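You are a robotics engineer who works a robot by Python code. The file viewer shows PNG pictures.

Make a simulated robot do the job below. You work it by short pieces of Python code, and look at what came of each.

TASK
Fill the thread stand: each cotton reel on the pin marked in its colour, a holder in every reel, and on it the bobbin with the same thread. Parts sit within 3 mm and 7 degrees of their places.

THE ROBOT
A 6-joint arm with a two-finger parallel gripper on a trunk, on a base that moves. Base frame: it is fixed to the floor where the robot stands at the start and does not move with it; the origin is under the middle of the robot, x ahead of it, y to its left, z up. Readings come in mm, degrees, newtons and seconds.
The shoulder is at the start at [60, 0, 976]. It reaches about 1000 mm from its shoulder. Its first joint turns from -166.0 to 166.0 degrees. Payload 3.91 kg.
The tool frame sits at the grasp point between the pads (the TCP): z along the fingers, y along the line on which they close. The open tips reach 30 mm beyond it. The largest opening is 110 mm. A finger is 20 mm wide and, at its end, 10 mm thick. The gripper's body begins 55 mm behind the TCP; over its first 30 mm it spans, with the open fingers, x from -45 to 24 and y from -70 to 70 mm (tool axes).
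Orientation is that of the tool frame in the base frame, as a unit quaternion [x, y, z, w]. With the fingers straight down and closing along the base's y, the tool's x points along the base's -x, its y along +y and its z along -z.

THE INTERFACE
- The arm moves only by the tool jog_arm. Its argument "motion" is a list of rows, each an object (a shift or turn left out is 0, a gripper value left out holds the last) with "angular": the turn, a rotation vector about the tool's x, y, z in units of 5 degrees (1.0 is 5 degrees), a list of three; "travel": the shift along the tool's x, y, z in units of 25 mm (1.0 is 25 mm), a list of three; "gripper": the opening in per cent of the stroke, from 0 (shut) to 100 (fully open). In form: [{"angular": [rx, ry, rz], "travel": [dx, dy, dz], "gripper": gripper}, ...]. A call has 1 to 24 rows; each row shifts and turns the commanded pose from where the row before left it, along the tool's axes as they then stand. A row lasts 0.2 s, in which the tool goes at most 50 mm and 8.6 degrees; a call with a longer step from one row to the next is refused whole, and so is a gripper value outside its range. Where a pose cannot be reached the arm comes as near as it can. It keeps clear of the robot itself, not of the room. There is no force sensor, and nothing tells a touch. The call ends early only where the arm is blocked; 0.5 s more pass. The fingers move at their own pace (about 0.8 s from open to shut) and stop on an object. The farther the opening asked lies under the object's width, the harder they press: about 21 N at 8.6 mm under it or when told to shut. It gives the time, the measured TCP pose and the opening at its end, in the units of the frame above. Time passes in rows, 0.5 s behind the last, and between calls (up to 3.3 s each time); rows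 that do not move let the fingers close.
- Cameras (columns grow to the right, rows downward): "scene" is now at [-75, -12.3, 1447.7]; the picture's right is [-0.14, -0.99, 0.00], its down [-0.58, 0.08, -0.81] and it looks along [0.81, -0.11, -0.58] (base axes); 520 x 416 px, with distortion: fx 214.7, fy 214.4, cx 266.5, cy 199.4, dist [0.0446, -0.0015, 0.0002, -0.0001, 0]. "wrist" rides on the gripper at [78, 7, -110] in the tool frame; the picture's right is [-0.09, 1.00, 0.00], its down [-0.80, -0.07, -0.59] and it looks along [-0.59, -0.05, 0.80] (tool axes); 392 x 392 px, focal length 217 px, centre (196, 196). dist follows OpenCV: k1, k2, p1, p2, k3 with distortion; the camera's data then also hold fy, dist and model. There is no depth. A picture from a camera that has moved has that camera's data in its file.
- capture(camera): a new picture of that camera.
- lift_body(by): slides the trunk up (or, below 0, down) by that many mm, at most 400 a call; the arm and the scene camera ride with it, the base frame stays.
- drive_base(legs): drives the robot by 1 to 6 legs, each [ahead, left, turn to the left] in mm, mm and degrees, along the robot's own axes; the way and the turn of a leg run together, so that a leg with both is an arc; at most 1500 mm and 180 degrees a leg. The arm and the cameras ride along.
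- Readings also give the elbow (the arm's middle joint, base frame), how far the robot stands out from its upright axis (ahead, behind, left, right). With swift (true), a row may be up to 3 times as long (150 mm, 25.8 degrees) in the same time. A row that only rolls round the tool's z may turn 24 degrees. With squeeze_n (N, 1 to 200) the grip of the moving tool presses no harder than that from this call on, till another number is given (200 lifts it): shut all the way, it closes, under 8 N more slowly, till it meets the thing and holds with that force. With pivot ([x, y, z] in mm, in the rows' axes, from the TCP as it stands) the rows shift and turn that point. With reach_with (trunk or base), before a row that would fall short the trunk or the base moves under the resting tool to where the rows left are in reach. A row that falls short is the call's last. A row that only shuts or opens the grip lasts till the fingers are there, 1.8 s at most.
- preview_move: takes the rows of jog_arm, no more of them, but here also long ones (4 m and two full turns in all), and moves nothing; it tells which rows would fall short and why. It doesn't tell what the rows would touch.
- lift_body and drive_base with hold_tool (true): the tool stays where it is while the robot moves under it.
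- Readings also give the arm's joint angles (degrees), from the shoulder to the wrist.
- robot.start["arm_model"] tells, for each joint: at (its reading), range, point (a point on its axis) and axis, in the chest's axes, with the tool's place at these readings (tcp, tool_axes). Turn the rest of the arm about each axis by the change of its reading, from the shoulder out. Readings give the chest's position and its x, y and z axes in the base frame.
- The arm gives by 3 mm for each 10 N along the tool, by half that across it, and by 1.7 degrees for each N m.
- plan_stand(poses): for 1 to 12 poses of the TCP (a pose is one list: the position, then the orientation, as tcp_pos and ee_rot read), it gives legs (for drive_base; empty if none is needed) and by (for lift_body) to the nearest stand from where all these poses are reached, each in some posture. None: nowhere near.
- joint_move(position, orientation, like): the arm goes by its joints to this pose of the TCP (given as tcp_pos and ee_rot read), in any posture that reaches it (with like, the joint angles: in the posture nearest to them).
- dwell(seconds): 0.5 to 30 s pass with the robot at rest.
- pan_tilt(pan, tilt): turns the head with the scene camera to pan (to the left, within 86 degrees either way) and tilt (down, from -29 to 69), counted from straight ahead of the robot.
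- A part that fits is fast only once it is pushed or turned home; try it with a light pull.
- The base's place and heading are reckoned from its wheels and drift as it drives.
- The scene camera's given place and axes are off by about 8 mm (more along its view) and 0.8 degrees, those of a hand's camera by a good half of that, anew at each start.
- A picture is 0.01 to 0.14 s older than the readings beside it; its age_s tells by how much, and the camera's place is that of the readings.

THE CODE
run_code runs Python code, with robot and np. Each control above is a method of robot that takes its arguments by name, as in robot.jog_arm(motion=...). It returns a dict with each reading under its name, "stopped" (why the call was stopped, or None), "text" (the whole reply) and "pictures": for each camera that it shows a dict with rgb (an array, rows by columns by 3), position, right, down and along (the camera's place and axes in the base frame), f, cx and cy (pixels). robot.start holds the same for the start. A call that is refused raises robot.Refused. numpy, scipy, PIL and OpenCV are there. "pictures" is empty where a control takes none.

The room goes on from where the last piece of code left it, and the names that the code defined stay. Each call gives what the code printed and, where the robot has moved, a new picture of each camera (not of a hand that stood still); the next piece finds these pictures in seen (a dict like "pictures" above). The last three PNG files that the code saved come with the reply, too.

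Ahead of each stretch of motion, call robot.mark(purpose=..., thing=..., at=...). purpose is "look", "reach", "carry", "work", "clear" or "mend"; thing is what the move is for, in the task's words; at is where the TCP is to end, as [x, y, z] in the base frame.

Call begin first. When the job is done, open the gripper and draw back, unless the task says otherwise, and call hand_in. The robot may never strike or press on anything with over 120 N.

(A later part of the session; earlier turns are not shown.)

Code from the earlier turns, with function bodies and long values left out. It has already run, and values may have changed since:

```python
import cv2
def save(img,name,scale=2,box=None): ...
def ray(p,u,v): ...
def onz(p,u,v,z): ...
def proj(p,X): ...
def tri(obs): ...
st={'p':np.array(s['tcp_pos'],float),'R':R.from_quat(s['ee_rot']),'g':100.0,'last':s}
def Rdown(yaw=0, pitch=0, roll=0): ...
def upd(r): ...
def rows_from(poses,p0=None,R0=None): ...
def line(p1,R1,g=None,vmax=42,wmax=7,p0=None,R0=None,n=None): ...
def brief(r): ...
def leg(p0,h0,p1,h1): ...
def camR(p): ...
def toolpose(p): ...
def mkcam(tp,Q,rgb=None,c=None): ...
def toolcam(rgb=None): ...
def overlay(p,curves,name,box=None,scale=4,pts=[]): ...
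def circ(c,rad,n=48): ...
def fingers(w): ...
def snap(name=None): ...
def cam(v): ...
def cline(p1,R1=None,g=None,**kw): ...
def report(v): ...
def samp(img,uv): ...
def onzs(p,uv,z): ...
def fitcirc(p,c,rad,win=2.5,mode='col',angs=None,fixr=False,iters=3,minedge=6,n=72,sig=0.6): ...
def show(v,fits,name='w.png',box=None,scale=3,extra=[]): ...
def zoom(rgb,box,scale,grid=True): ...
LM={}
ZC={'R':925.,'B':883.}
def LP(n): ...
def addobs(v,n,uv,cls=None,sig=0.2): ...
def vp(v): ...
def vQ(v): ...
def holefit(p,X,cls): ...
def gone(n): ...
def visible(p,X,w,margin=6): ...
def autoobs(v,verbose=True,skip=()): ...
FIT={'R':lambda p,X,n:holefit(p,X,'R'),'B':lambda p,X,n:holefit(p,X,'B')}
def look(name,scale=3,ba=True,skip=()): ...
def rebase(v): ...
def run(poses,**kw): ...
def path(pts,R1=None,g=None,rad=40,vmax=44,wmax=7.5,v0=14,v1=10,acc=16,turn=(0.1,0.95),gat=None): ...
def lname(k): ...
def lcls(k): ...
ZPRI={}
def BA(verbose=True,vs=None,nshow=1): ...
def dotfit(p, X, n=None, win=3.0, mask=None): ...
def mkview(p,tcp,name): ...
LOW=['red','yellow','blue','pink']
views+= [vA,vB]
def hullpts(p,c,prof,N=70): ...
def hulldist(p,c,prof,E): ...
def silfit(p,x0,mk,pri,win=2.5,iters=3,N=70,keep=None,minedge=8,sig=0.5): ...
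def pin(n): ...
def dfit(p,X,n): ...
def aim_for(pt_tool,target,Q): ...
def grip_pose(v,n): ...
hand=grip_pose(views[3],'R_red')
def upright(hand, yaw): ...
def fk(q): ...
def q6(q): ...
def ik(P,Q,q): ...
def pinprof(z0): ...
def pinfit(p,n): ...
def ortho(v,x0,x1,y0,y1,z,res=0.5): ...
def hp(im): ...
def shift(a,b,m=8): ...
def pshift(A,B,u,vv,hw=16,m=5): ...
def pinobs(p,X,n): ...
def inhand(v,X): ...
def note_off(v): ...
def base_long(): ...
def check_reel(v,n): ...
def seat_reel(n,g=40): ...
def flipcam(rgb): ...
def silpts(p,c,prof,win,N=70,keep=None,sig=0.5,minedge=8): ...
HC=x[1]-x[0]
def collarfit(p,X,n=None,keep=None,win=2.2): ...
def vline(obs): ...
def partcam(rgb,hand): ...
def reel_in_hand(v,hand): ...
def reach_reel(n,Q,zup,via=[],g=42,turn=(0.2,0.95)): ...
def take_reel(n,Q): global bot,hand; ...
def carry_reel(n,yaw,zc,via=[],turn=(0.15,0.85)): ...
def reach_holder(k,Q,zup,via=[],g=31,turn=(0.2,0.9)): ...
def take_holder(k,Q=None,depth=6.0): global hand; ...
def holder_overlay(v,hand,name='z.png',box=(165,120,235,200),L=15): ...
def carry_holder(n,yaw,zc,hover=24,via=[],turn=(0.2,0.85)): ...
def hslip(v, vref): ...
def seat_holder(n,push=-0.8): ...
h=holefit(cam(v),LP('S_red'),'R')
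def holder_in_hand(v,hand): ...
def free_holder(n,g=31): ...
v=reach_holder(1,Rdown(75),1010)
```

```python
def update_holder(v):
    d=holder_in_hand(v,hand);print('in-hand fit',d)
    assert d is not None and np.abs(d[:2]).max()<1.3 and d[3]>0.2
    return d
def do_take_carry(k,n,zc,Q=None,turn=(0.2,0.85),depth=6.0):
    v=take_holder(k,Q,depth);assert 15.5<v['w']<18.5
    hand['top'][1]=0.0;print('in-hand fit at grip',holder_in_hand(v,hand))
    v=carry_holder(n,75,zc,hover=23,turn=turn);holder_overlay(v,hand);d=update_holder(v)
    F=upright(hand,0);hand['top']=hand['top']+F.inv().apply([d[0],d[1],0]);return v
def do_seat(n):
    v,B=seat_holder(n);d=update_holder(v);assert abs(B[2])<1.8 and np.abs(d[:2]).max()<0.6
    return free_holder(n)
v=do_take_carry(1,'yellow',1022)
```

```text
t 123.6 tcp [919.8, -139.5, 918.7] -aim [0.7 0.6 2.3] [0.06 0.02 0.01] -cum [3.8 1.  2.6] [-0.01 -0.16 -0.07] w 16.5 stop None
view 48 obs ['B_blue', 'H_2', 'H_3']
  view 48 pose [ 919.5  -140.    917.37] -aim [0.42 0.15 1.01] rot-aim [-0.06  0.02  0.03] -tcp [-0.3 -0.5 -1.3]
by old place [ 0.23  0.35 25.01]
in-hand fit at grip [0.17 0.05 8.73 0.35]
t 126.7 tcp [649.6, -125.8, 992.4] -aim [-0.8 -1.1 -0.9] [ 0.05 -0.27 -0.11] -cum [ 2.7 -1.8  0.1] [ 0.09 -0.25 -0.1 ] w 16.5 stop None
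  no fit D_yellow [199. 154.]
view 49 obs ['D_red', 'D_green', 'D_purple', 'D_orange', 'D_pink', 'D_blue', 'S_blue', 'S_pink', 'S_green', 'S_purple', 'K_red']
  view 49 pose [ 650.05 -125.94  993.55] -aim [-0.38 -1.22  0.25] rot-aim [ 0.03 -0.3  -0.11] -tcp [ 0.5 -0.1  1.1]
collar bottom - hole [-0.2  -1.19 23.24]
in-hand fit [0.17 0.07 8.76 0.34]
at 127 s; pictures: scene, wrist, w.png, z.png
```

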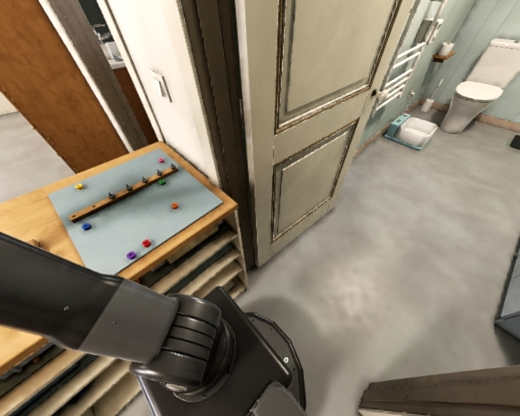

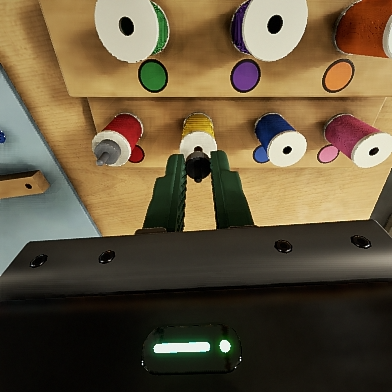

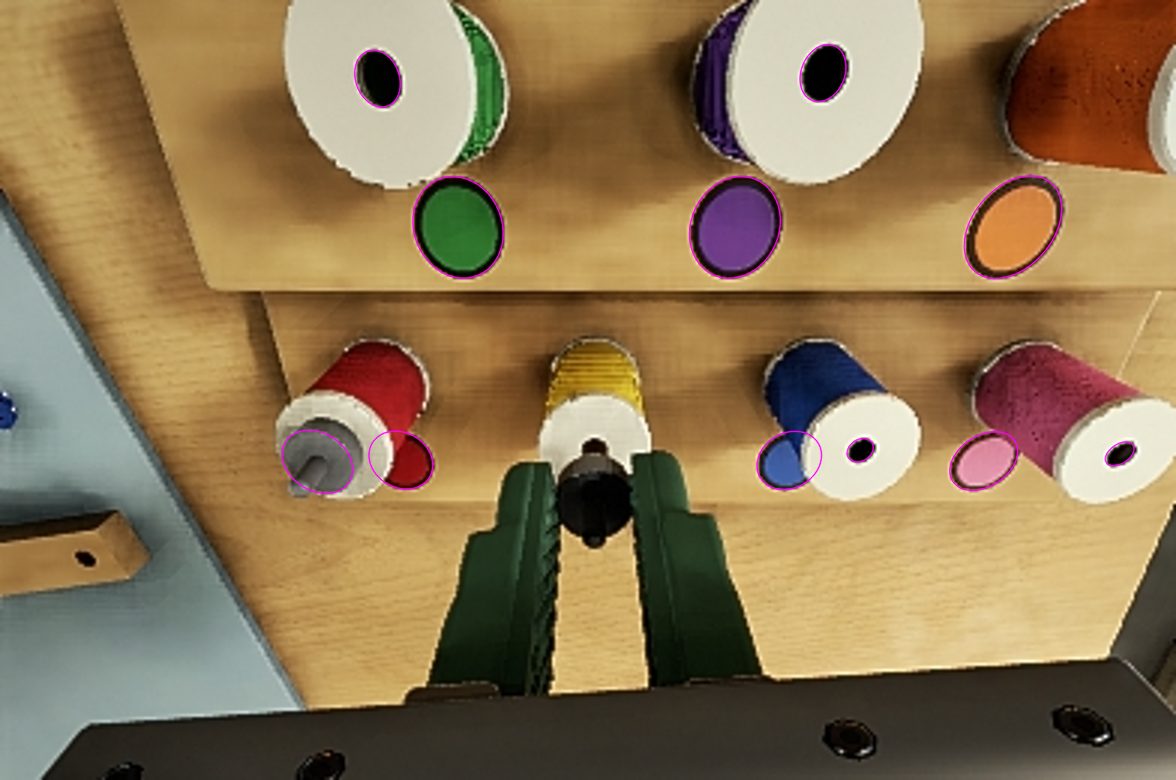

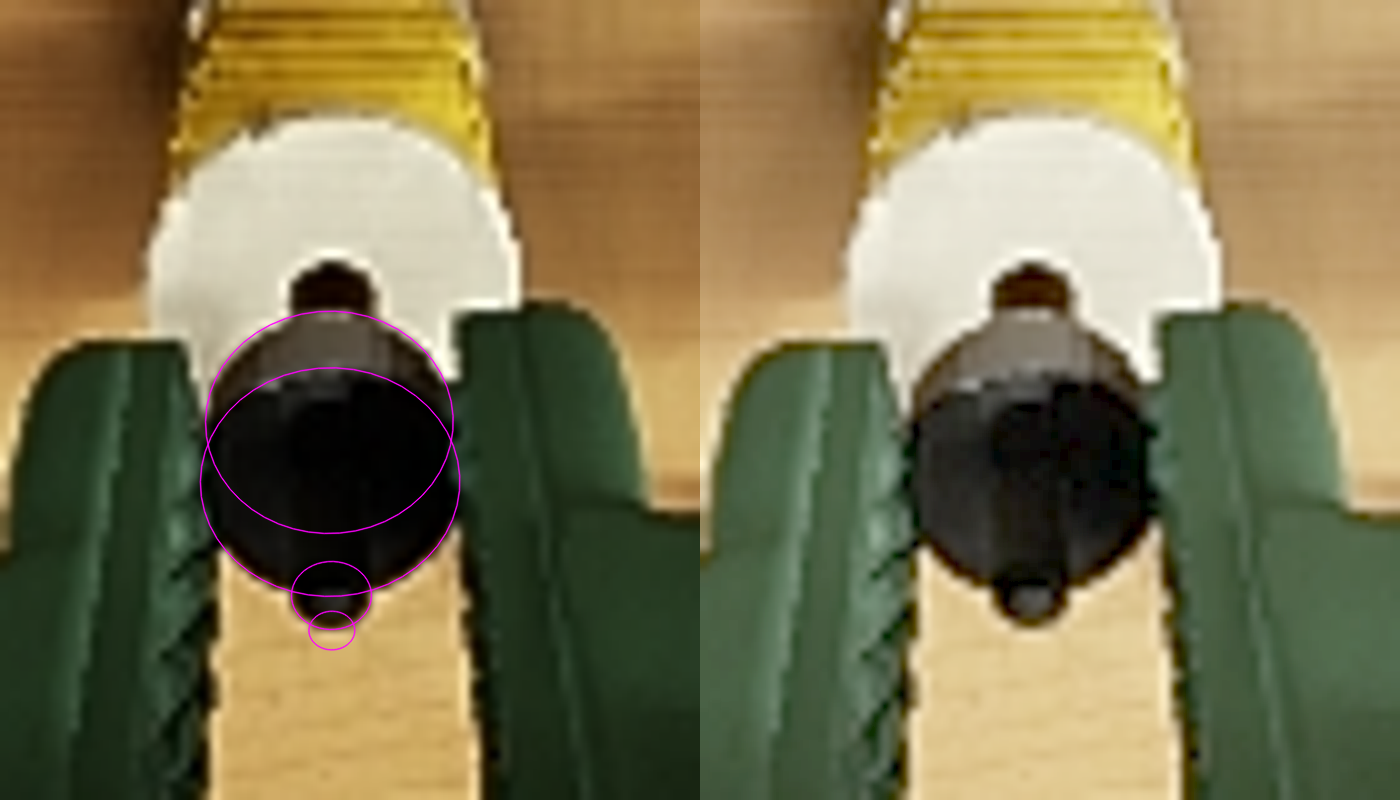

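```python
v=do_seat('yellow')
v=reach_holder(2,Rdown(75),1015)
```

```text
t 128.7 tcp [650.5, -124.9, 970.3] -aim [0.2 0.  0.8] [ 0.02  0.02 -0.  ] -cum [ 3.5 -1.8  2. ] [ 0.09 -0.25 -0.1 ] w 16.5 stop None
  no fit D_yellow [198. 163.]
view 50 obs ['D_red', 'D_green', 'D_purple', 'D_orange', 'D_pink', 'D_blue', 'S_blue', 'S_green', 'S_purple', 'K_red']
  view 50 pose [ 650.97 -124.52  969.82] -aim [0.7  0.42 0.32] rot-aim [-0.01 -0.03  0.01] -tcp [ 0.5  0.4 -0.5]
collar bottom - hole [ 0.71  0.41 -0.48]
in-hand fit [0.17 0.05 8.94 0.35]
t 129.6 tcp [650.1, -124.3, 970.1] -aim [-0.9  0.2  0.3] [ 0.3   0.26 -0.01] -cum [ 3.1 -1.2  1.8] [ 0.36 -0.04 -0.1 ] w 34.5 stop None
  no fit D_yellow [198. 163.]
view 51 obs ['D_red', 'D_green', 'D_purple', 'D_orange', 'D_pink', 'D_blue', 'S_blue', 'S_green', 'S_purple', 'K_red']
  view 51 pose [ 650.86 -124.23  968.82] -aim [-0.11  0.29 -1.  ] rot-aim [ 0.27  0.22 -0.01] -tcp [ 0.8  0.1 -1.3]
collar - hole [0.37 0.52 8.99] 0.7
t 133.2 tcp [974.4, -152.3, 928.7] -aim [ 0.3 -0.7 -0.7] [-0.    0.   -0.11] -cum [ 3.6 -1.5  0.2] [ 0.11 -0.   -0.14] w 34.5 stop None
view 52 obs ['B_blue', 'H_2', 'H_3', 'H_4']
  view 52 pose [ 974.66 -152.38  929.05] -aim [ 0.6  -0.77 -0.39] rot-aim [ 0.1   0.04 -0.07] -tcp [ 0.3 -0.1  0.4]
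collar top in tool frame [-0.56  0.8  36.61] seen
at 133 s; pictures: scene, wrist, z2.png, w.png, z.png
```

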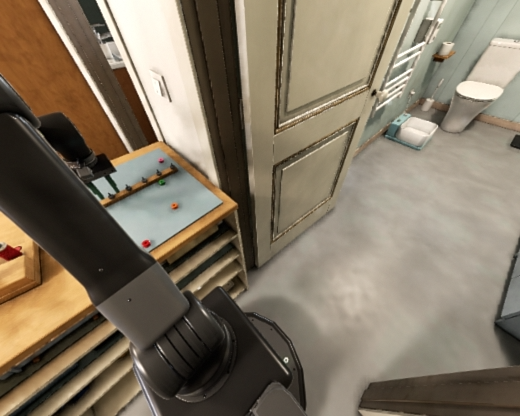

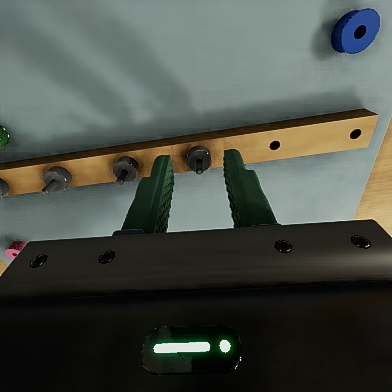

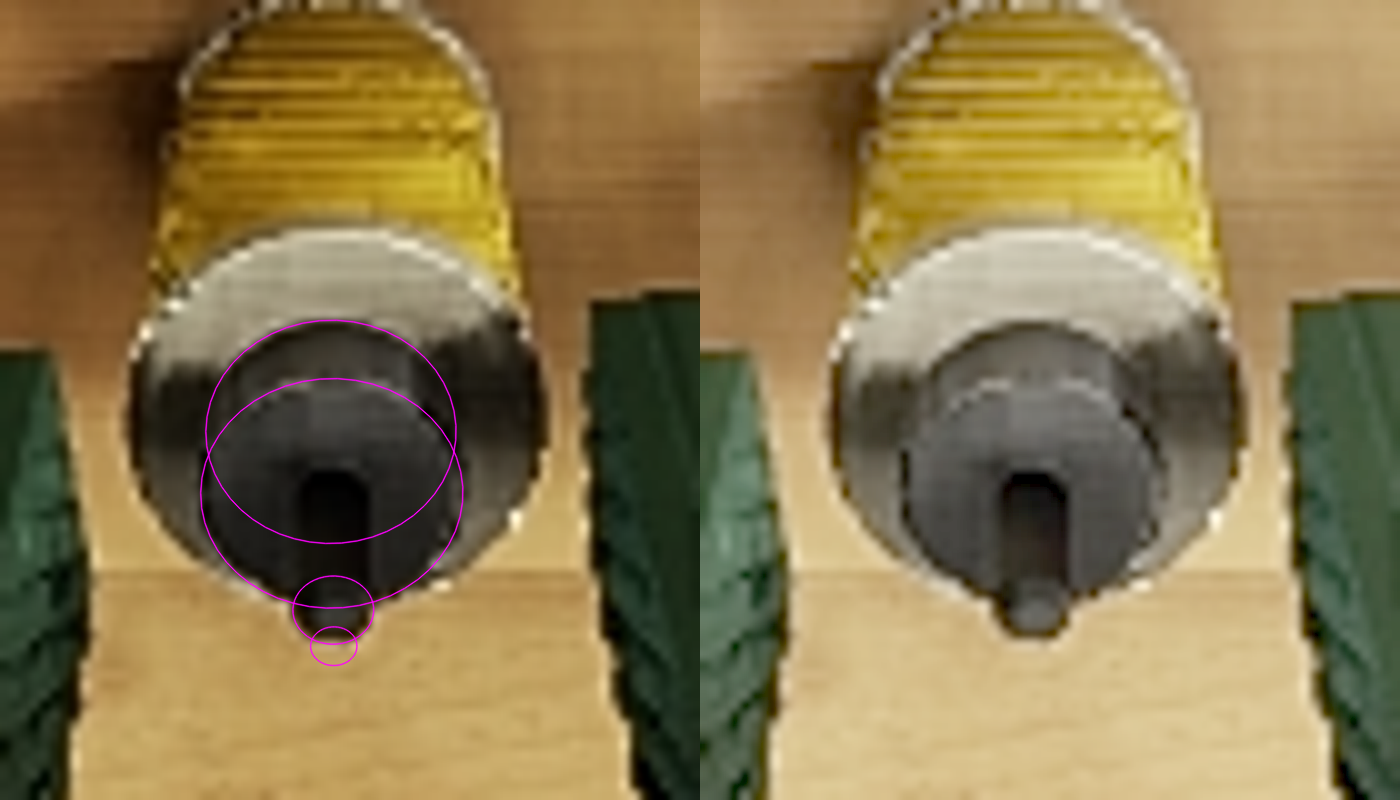

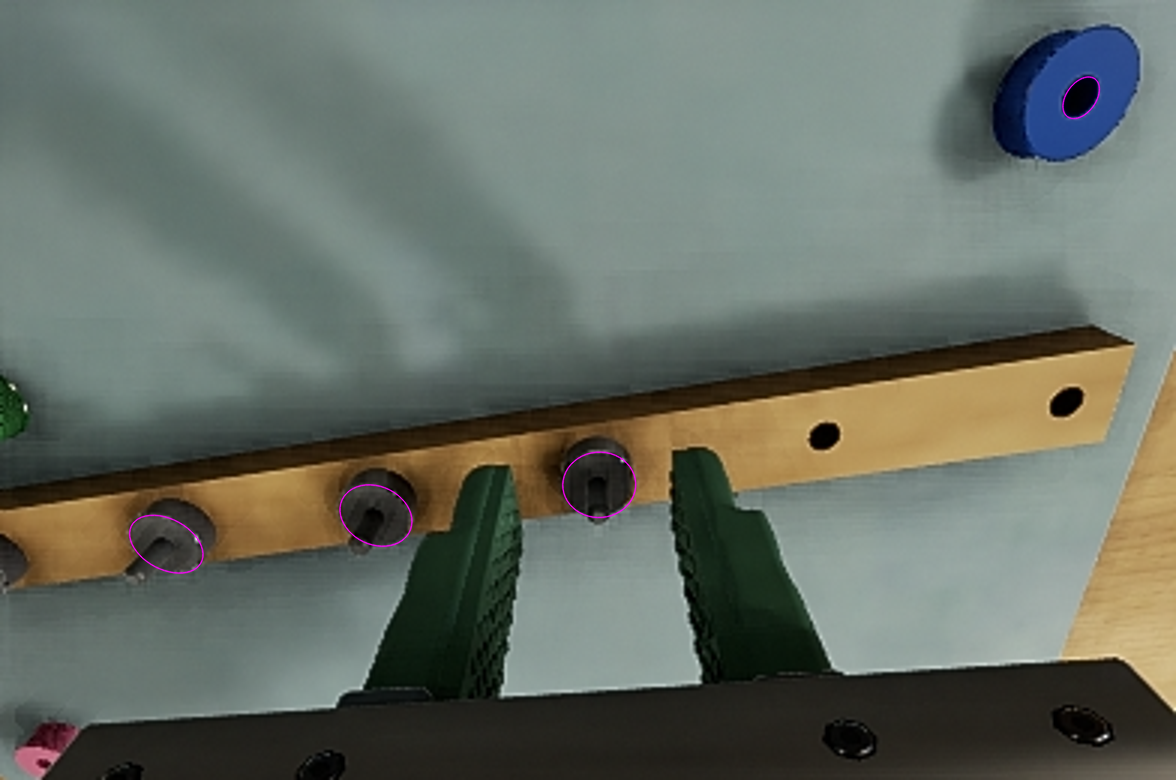

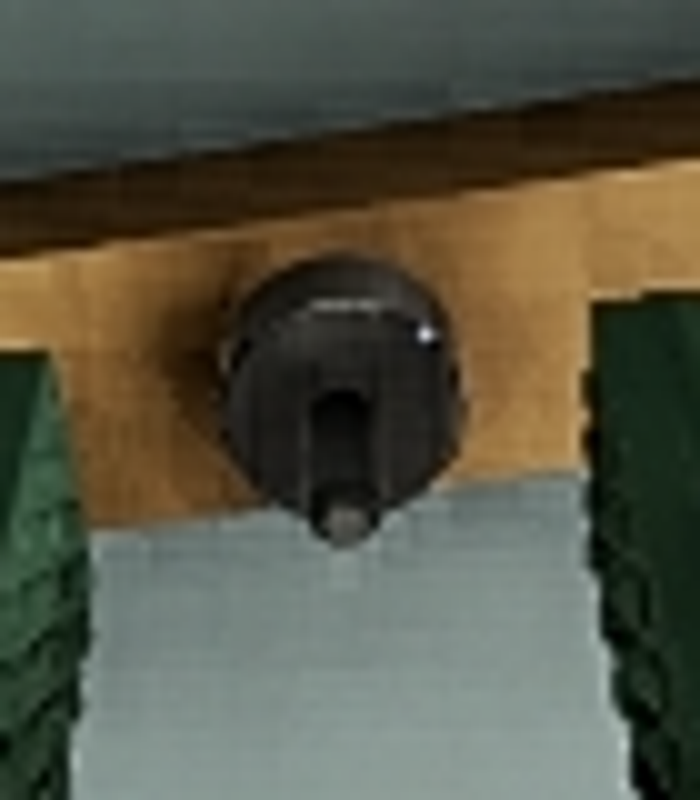

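```python
ZC['O']=ZC['H']-HC
def ofit(p,X,n):
    h=fitcirc(p,X,3.4,mode='dark',win=2.2,n=40)
    return h if h is not None and h['frac']>0.75 and 2.8<h['r']<4.2 else None
FIT['O']=ofit
def add_hole(k): LM['O_%d'%k]=dict(xy=LM['H_%d'%k]['xy'].copy(),cls='O')
for k,first in((0,44),(1,49)):
    add_hole(k)
    for vv in views[first:]:
        p=cam(vv);X=LP('O_%d'%k)
        if visible(p,X,0):
            h=ofit(p,X,0)
            if h: vv['obs']['O_%d'%k]=(h['uv'],0.2);print(vv['id'],k,(h['c']-X).round(2),round(h['r'],2))
BA(2)
v=do_take_carry(2,'blue',1022);add_hole(2)
```

```text
44 0 [-0.03  0.02  0.  ] 3.61
45 0 [-0.11 -0.03  0.  ] 3.62
46 0 [-0.21 -0.05  0.  ] 3.57
47 0 [-0.05 -0.06  0.  ] 3.64
48 0 [-0.07  0.03  0.  ] 3.67
49 0 [-0.11  0.03  0.  ] 3.61
50 0 [-0.17 -0.06  0.  ] 3.73
51 0 [-0.06 -0.2   0.  ] 3.53
52 0 [ 0.05 -0.1   0.  ] 3.65
52 1 [-0.06 -0.07  0.  ] 3.63
cal r [ 0.03 -0.19  0.14] [0.05 0.03 0.03] t [-6.48  0.12  5.94] [0.26 0.12 0.61] fin [ 9.84 29.78  0.58] dt0 [ 0.08 -1.97 -0.08]
Z {'B': (879.33, 0.65), 'DL': (881.68, 0.62), 'DU': (911.63, 0.61), 'H': (892.47, 0.66), 'KL': (945.56, 0.76), 'O': (883.71, 0.66), 'R': (922.51, 0.66), 'SL': (936.6, 0.61), 'SU': (966.54, 0.61)}
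px rms 0.08 n 320 finger 0.23 camread [0.7  0.65 0.56] tcpread [0.6  0.51 0.63] rot [0.012 0.018 0.026]
  view 52 pose [ 974.65 -152.38  929.08] -aim [ 0.59 -0.78 -0.36] rot-aim [ 0.11  0.04 -0.07] -tcp [ 0.2 -0.1  0.4]
t 134.8 tcp [973.7, -150.9, 916.5] -aim [-0.3  0.7  0. ] [-0.11 -0.04  0.28] -cum [ 3.6 -0.8  0.6] [ 0.11 -0.    0.18] w 16.2 stop None
view 53 obs ['B_blue', 'H_3', 'H_4', 'O_0', 'O_1']
  view 53 pose [ 974.15 -150.78  917.63] -aim [0.13 0.85 1.16] rot-aim [-0.07 -0.03  0.27] -tcp [0.4 0.1 1.1]
by old place [ 0.82 -0.06 25.16]
in-hand fit at grip [ 0.55 -0.1   8.7   0.37]
t 139.3 tcp [586.8, -99.7, 994.3] -aim [ 2.8 -0.1  0.9] [-0.03  0.01  0.21] -cum [ 6.4 -1.   1.5] [ 0.08 -0.03  0.17] w 16.2 stop None
  no fit D_blue [199. 152.]
view 54 obs ['D_red', 'D_green', 'D_purple', 'D_orange', 'D_pink', 'D_yellow', 'S_pink', 'S_purple', 'S_orange', 'K_red', 'K_yellow']
  view 54 pose [585.45 -99.77 994.27] -aim [ 1.45 -0.18  0.84] rot-aim [-0.   -0.05  0.25] -tcp [-1.3 -0.1 -0. ]
collar bottom - hole [ 1.4  -0.12 23.81]
in-hand fit [ 0.57 -0.    8.74  0.33]
at 139 s; pictures: scene, wrist, w.png, z.png
```

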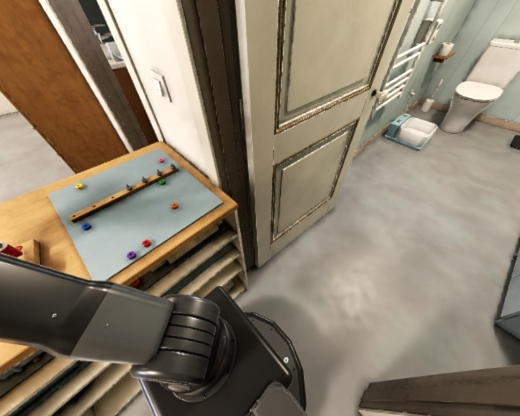

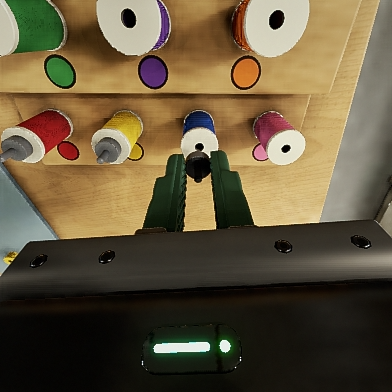

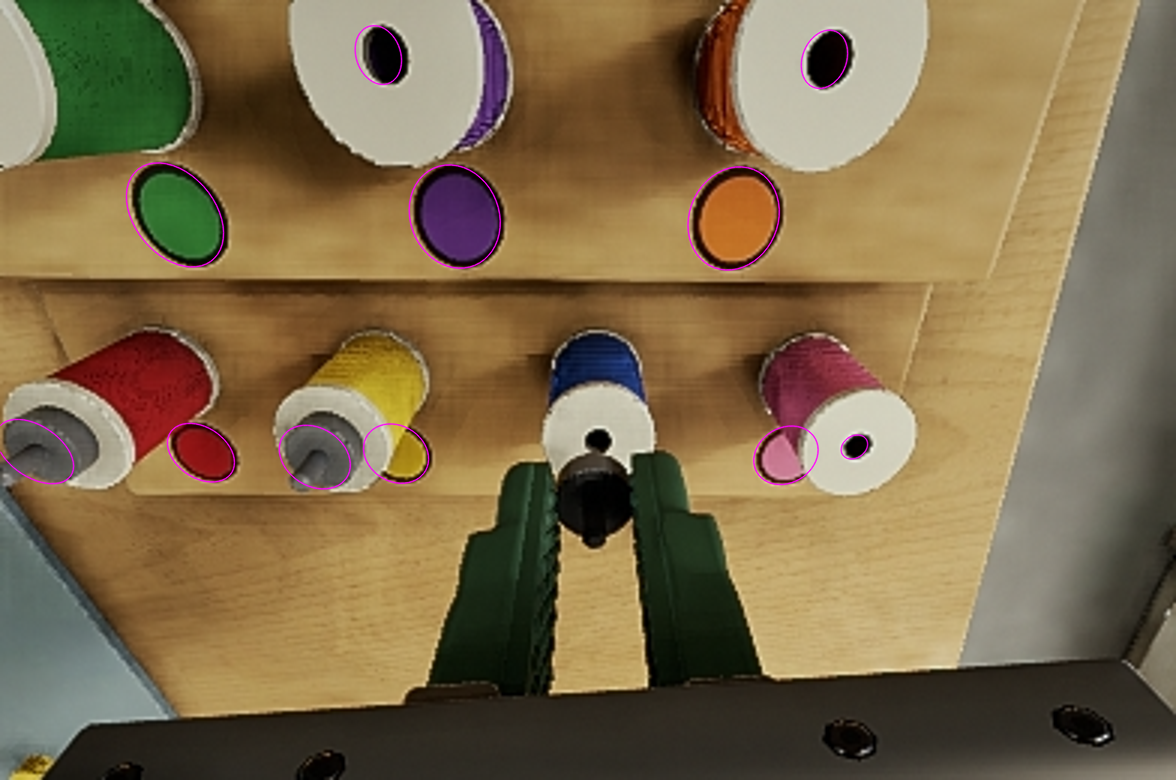

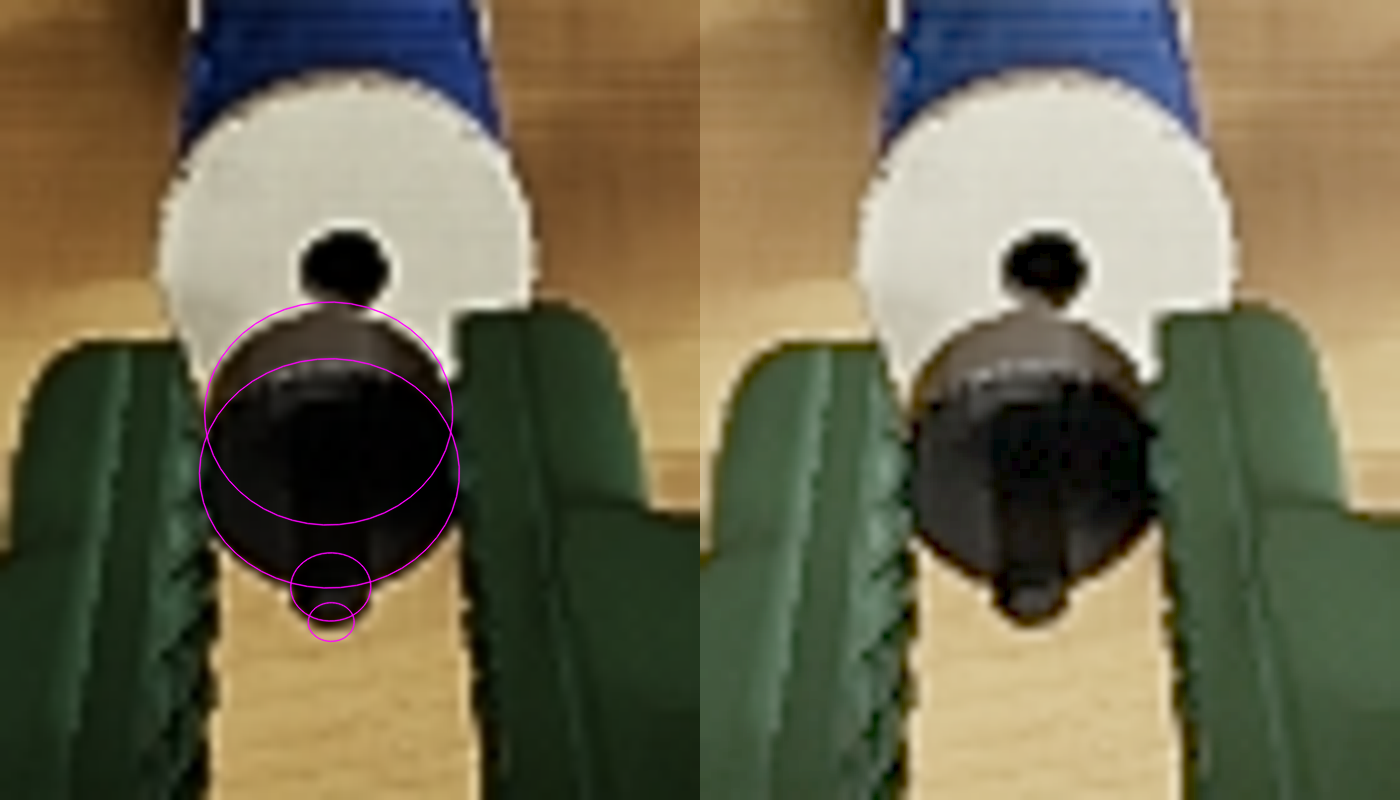

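```python
def show(v,fits,name='w.png',box=None,scale=3,extra=[]):
    p=cam(v)
    return overlay(p,[circ(onz(p,*f['uv'],f['c'][2]),f['r']) for f in fits if f]+extra,name,box,scale)
v=do_seat('blue')
v=reach_holder(3,Rdown(75),1015)
```

```text
t 141.4 tcp [582.3, -100.6, 970.4] -aim [-1.6 -0.4  0.7] [ 0.04 -0.03 -0.04] -cum [ 3.5 -1.4  2.2] [ 0.14 -0.12  0.17] w 16.2 stop None
  no fit D_blue [196. 163.]
view 55 obs ['D_red', 'D_green', 'D_purple', 'D_orange', 'D_pink', 'D_yellow', 'S_pink', 'S_purple', 'S_orange', 'K_yellow']
  view 55 pose [ 582.97 -100.62  971.02] -aim [-0.93 -0.43  1.37] rot-aim [-0.   -0.13 -0.01] -tcp [ 0.7 -0.   0.6]
collar bottom - hole [-0.86 -0.43  0.57]
in-hand fit [-0.    0.01  8.81  0.34]
t 142.2 tcp [582.5, -99.8, 970.6] -aim [-0.5  0.8 -0.4] [ 0.02 -0.06 -0.03] -cum [ 3.7 -0.6  2.4] [ 0.12 -0.28  0.18] w 34.6 stop None
  no fit D_blue [196. 163.]
view 56 obs ['D_red', 'D_green', 'D_purple', 'D_orange', 'D_pink', 'D_yellow', 'S_pink', 'S_purple', 'S_orange', 'K_yellow']
  view 56 pose [ 582.47 -100.35  970.95] -aim [-0.51  0.27 -0.07] rot-aim [-0.06 -0.02  0.01] -tcp [-0.  -0.5  0.3]
collar - hole [-0.67 -0.28  8.92] 0.7857142857142857
t 146.3 tcp [1027.6, -161.0, 929.0] -aim [-1.3  1.9 -0.4] [0.02 0.16 0.21] -cum [2.6 1.3 1.7] [0.11 0.04 0.23] w 34.6 stop None
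view 57 obs ['B_green', 'H_3', 'H_4', 'H_5', 'O_1', 'O_2']
  view 57 pose [1027.48 -161.22  928.92] -aim [-1.38  1.69 -0.48] rot-aim [0.01 0.13 0.24] -tcp [-0.1 -0.2 -0.1]
collar top in tool frame [ 1.25 -1.9  36.52] seen
at 146 s; pictures: scene, wrist, z2.png, w.png, z.png
```

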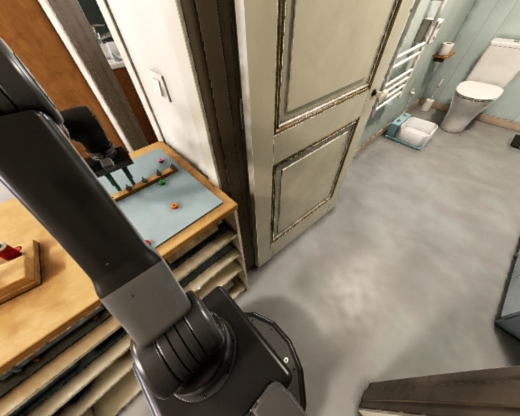

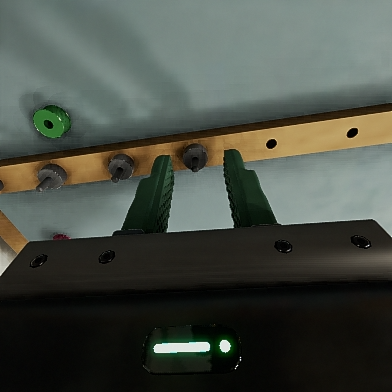

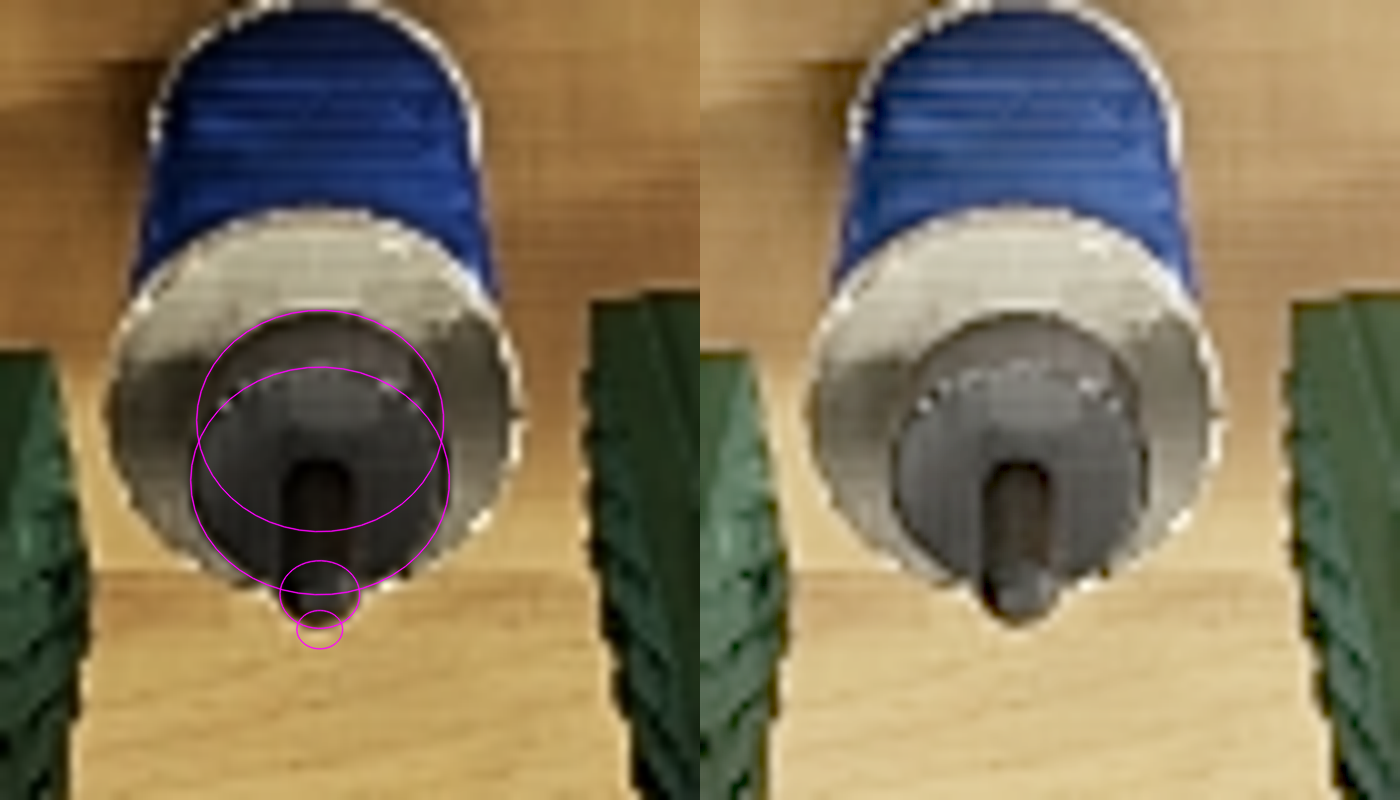

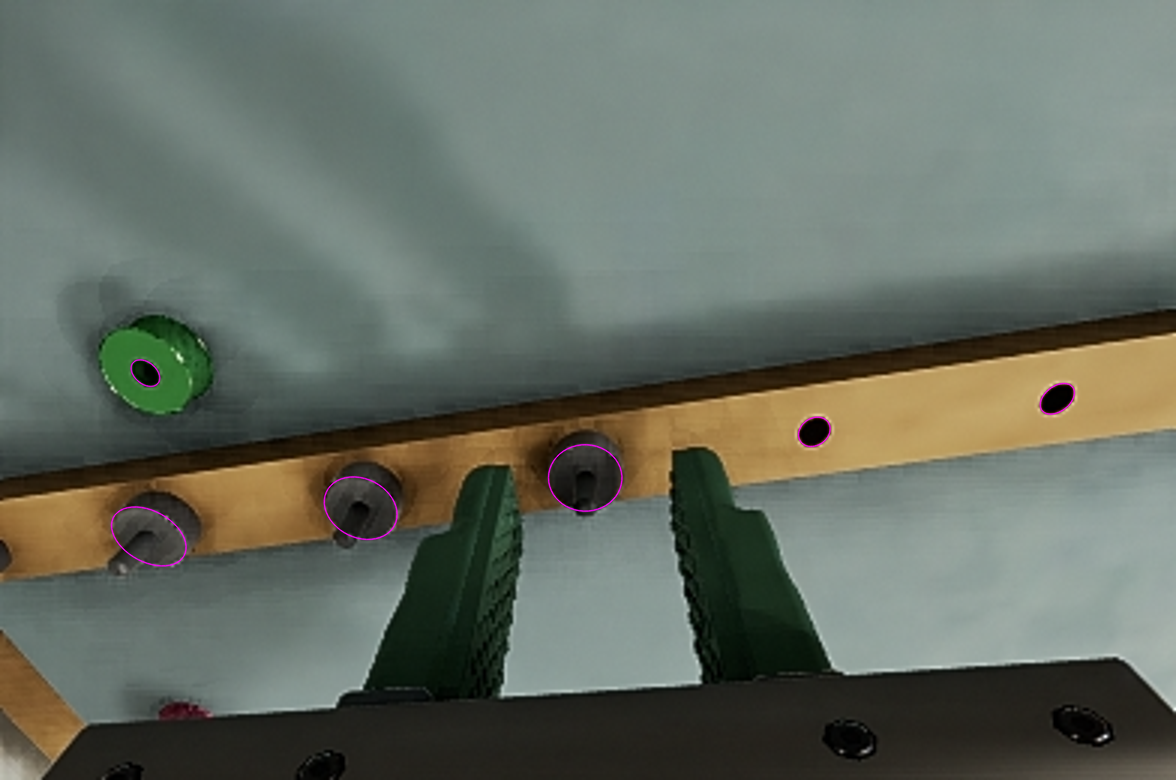

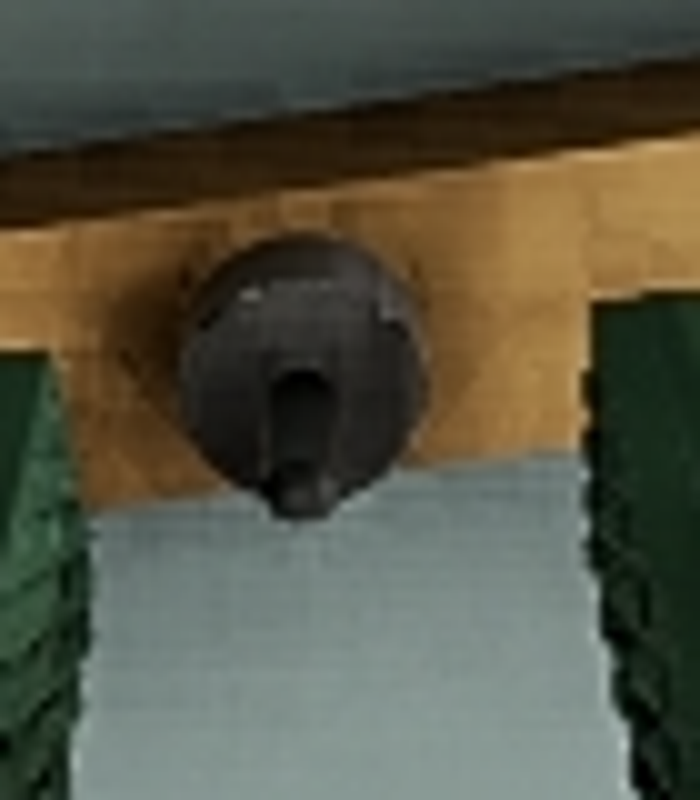

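```python
def carry_holder(n,yaw,zc,hover=24,via=[],turn=(0.2,0.85)):
    base_long();Q=upright(hand,yaw);S=LP('S_'+n);cb=hand['top']+HC*hand['axis'];T=aim_for(cb,S+[0,0,hover],Q)
    robot.mark(purpose='carry',thing='holder into the %s cotton reel'%n,at=list(T-[0,0,hover]))
    c=st['cp'].copy();R0=st['cR'];zc2=max(zc,T[2]+25)
    P=[(c+[0,0,h],R0,0) for h in(3,9,18)]
    st['cp']=c+[0,0,18]
    P+=path([[c[0],c[1],zc]]+via+[[T[0],T[1],zc2],T],Q,0,rad=[75]+[60]*len(via)+[30],v0=24,v1=6,vmax=48,wmax=8,turn=turn)
    st['cp']=c
    assert len(P)<=24,len(P)
    t=robot.preview_move(motion=rows_from(P,st['cp'],st['cR']))['text'];assert 'every row is in reach' in t,t
    run(P)
    v=look('holder at '+n,skip=['S_'+n])
    print('collar bottom - hole',(vp(v)+vQ(v).apply(cb)-LP('S_'+n)).round(2));return v
v=do_take_carry(3,'pink',1022);add_hole(3)
```

```text
t 147.7 tcp [1030.0, -164.5, 917.9] -aim [ 1.  -1.6  1.5] [-0.08 -0.04 -0.03] -cum [ 3.5 -0.5  3.1] [ 0.02 -0.03  0.23] w 16.7 stop None
view 58 obs ['B_green', 'H_4', 'H_5', 'O_1', 'O_2']
  view 58 pose [1029.67 -164.12  917.42] -aim [ 0.69 -1.2   1.02] rot-aim [-0.04  0.07  0.04] -tcp [-0.3  0.4 -0.5]
by old place [-1.01  0.96 25.03]
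in-hand fit at grip [ 0.22 -0.01  8.69  0.38]
t 152.6 tcp [518.5, -76.0, 993.4] -aim [-0.6  0.4  0.1] [-0.08 -0.    0.21] -cum [ 2.8 -1.5  1.3] [ 0.05 -0.07  0.32] w 16.7 stop None
  no fit D_pink [197. 153.]
view 59 obs ['D_purple', 'D_orange', 'D_blue', 'D_yellow', 'S_orange', 'K_yellow', 'K_blue']
  view 59 pose [518.88 -76.05 993.97] -aim [-0.18  0.36  0.68] rot-aim [ 0.06 -0.04  0.23] -tcp [ 0.4 -0.   0.6]
collar bottom - hole [-0.14  0.38 23.7 ]
in-hand fit [0.27 0.06 8.72 0.32]
at 153 s; pictures: scene, wrist, w.png, z.png
```

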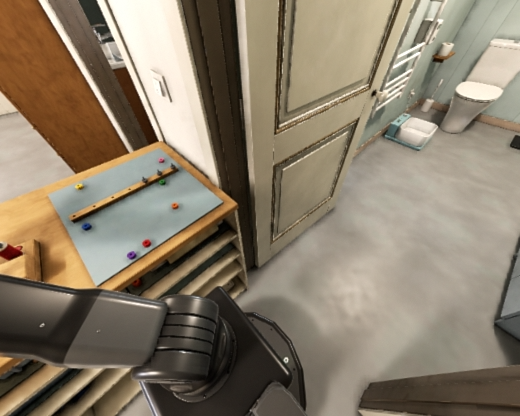

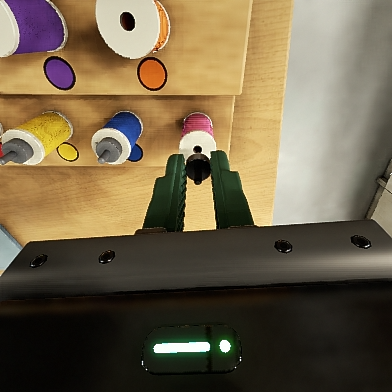

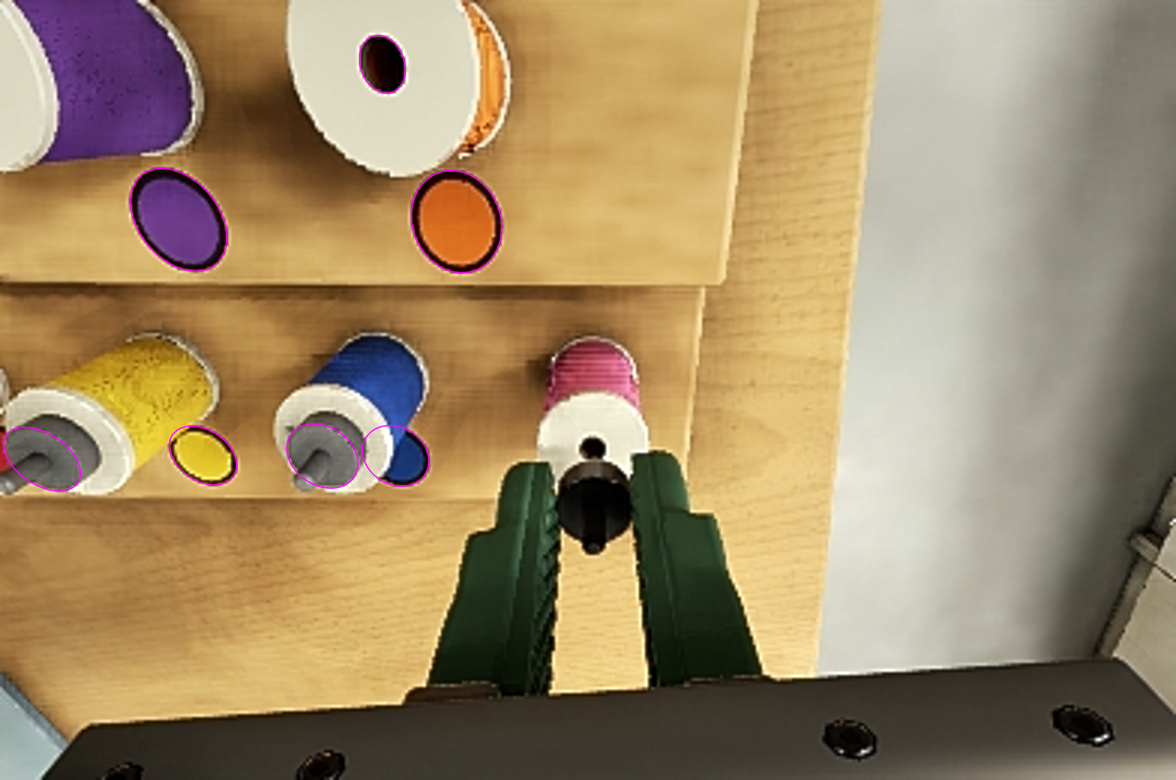

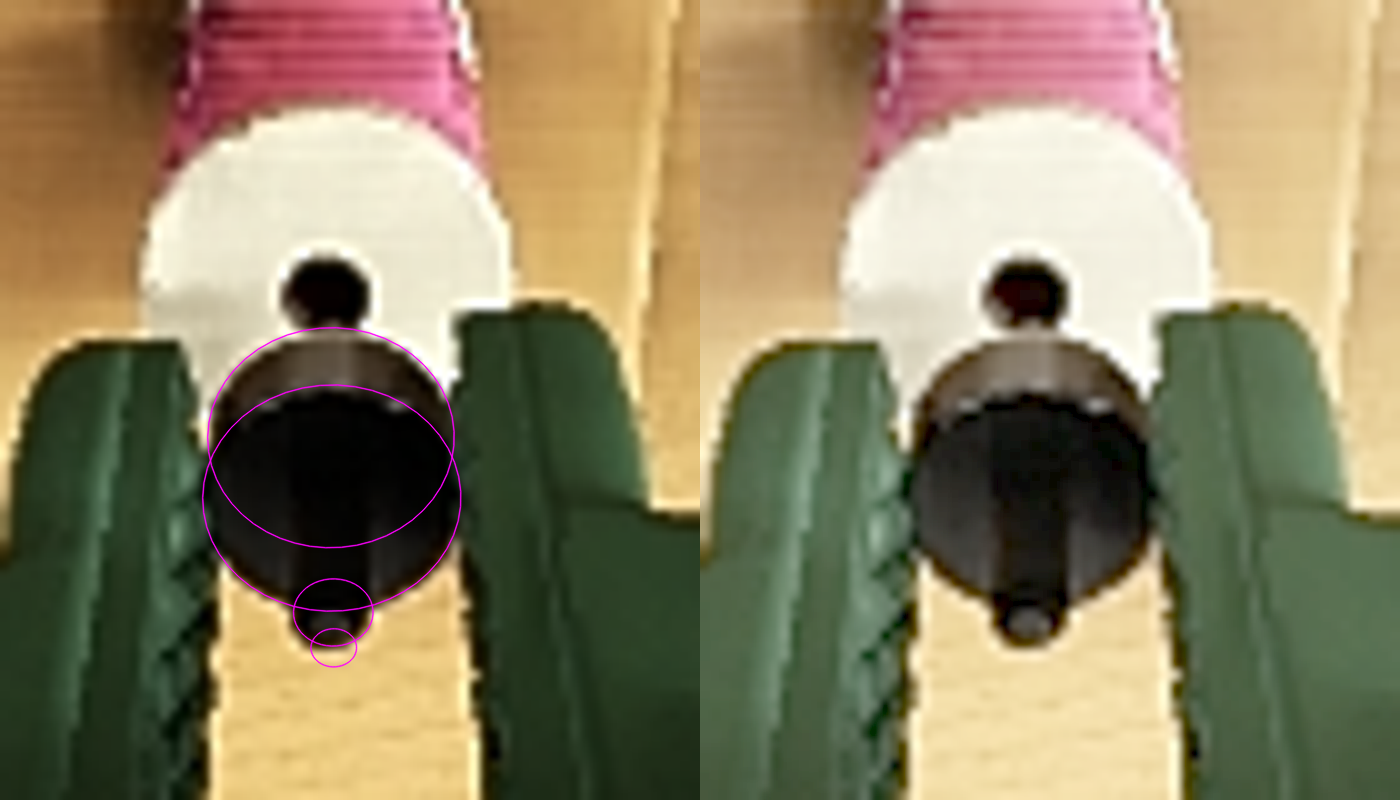

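```python
v=do_seat('pink')
v=reach_holder(4,Rdown(75),1018,via=[[760,-125,1012]])
```

```text
t 154.7 tcp [517.8, -75.6, 970.1] -aim [-1.2  1.1  0.6] [-0.14  0.04 -0.03] -cum [ 2.1 -0.4  2.5] [ 0.05 -0.07  0.32] w 16.7 stop None
  no fit D_pink [196. 163.]
view 60 obs ['D_purple', 'D_orange', 'D_blue', 'D_yellow', 'S_orange', 'K_blue']
  view 60 pose [518.81 -75.97 970.41] -aim [-0.21  0.74  0.95] rot-aim [-0.05  0.07  0.01] -tcp [ 1.  -0.4  0.3]
collar bottom - hole [-0.24  0.71  0.14]
in-hand fit [-0.03 -0.03  8.73  0.37]
t 155.5 tcp [517.8, -75.5, 969.8] -aim [-1.   0.5 -0.6] [-0.09 -0.03 -0.36] -cum [ 2.1 -0.3  2.2] [ 0.05 -0.07 -0.01] w 34.8 stop None
  no fit D_pink [197. 163.]
view 61 obs ['D_purple', 'D_orange', 'D_blue', 'D_yellow', 'S_orange', 'K_blue']
  view 61 pose [518.64 -75.88 969.98] -aim [-0.17  0.09 -0.43] rot-aim [-0.13 -0.15 -0.25] -tcp [ 0.8 -0.4  0.2]
collar - hole [-0.5   0.24  8.98] 0.8
t 160.2 tcp [1082.2, -174.5, 930.6] -aim [-1.6 -0.3  1.2] [-0.14  0.18 -0.11] -cum [2.4 0.9 3.5] [-0.03  0.12  0.08] w 34.8 stop None
view 62 obs ['B_green', 'H_4', 'H_5', 'H_6', 'O_2', 'O_3']
  view 62 pose [1081.78 -174.96  930.35] -aim [-1.98 -0.74  0.96] rot-aim [-0.18 -0.01 -0.04] -tcp [-0.4 -0.5 -0.2]
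collar top in tool frame [-1.35 -1.73 37.96] seen
at 160 s; pictures: scene, wrist, z2.png, w.png, z.png
```

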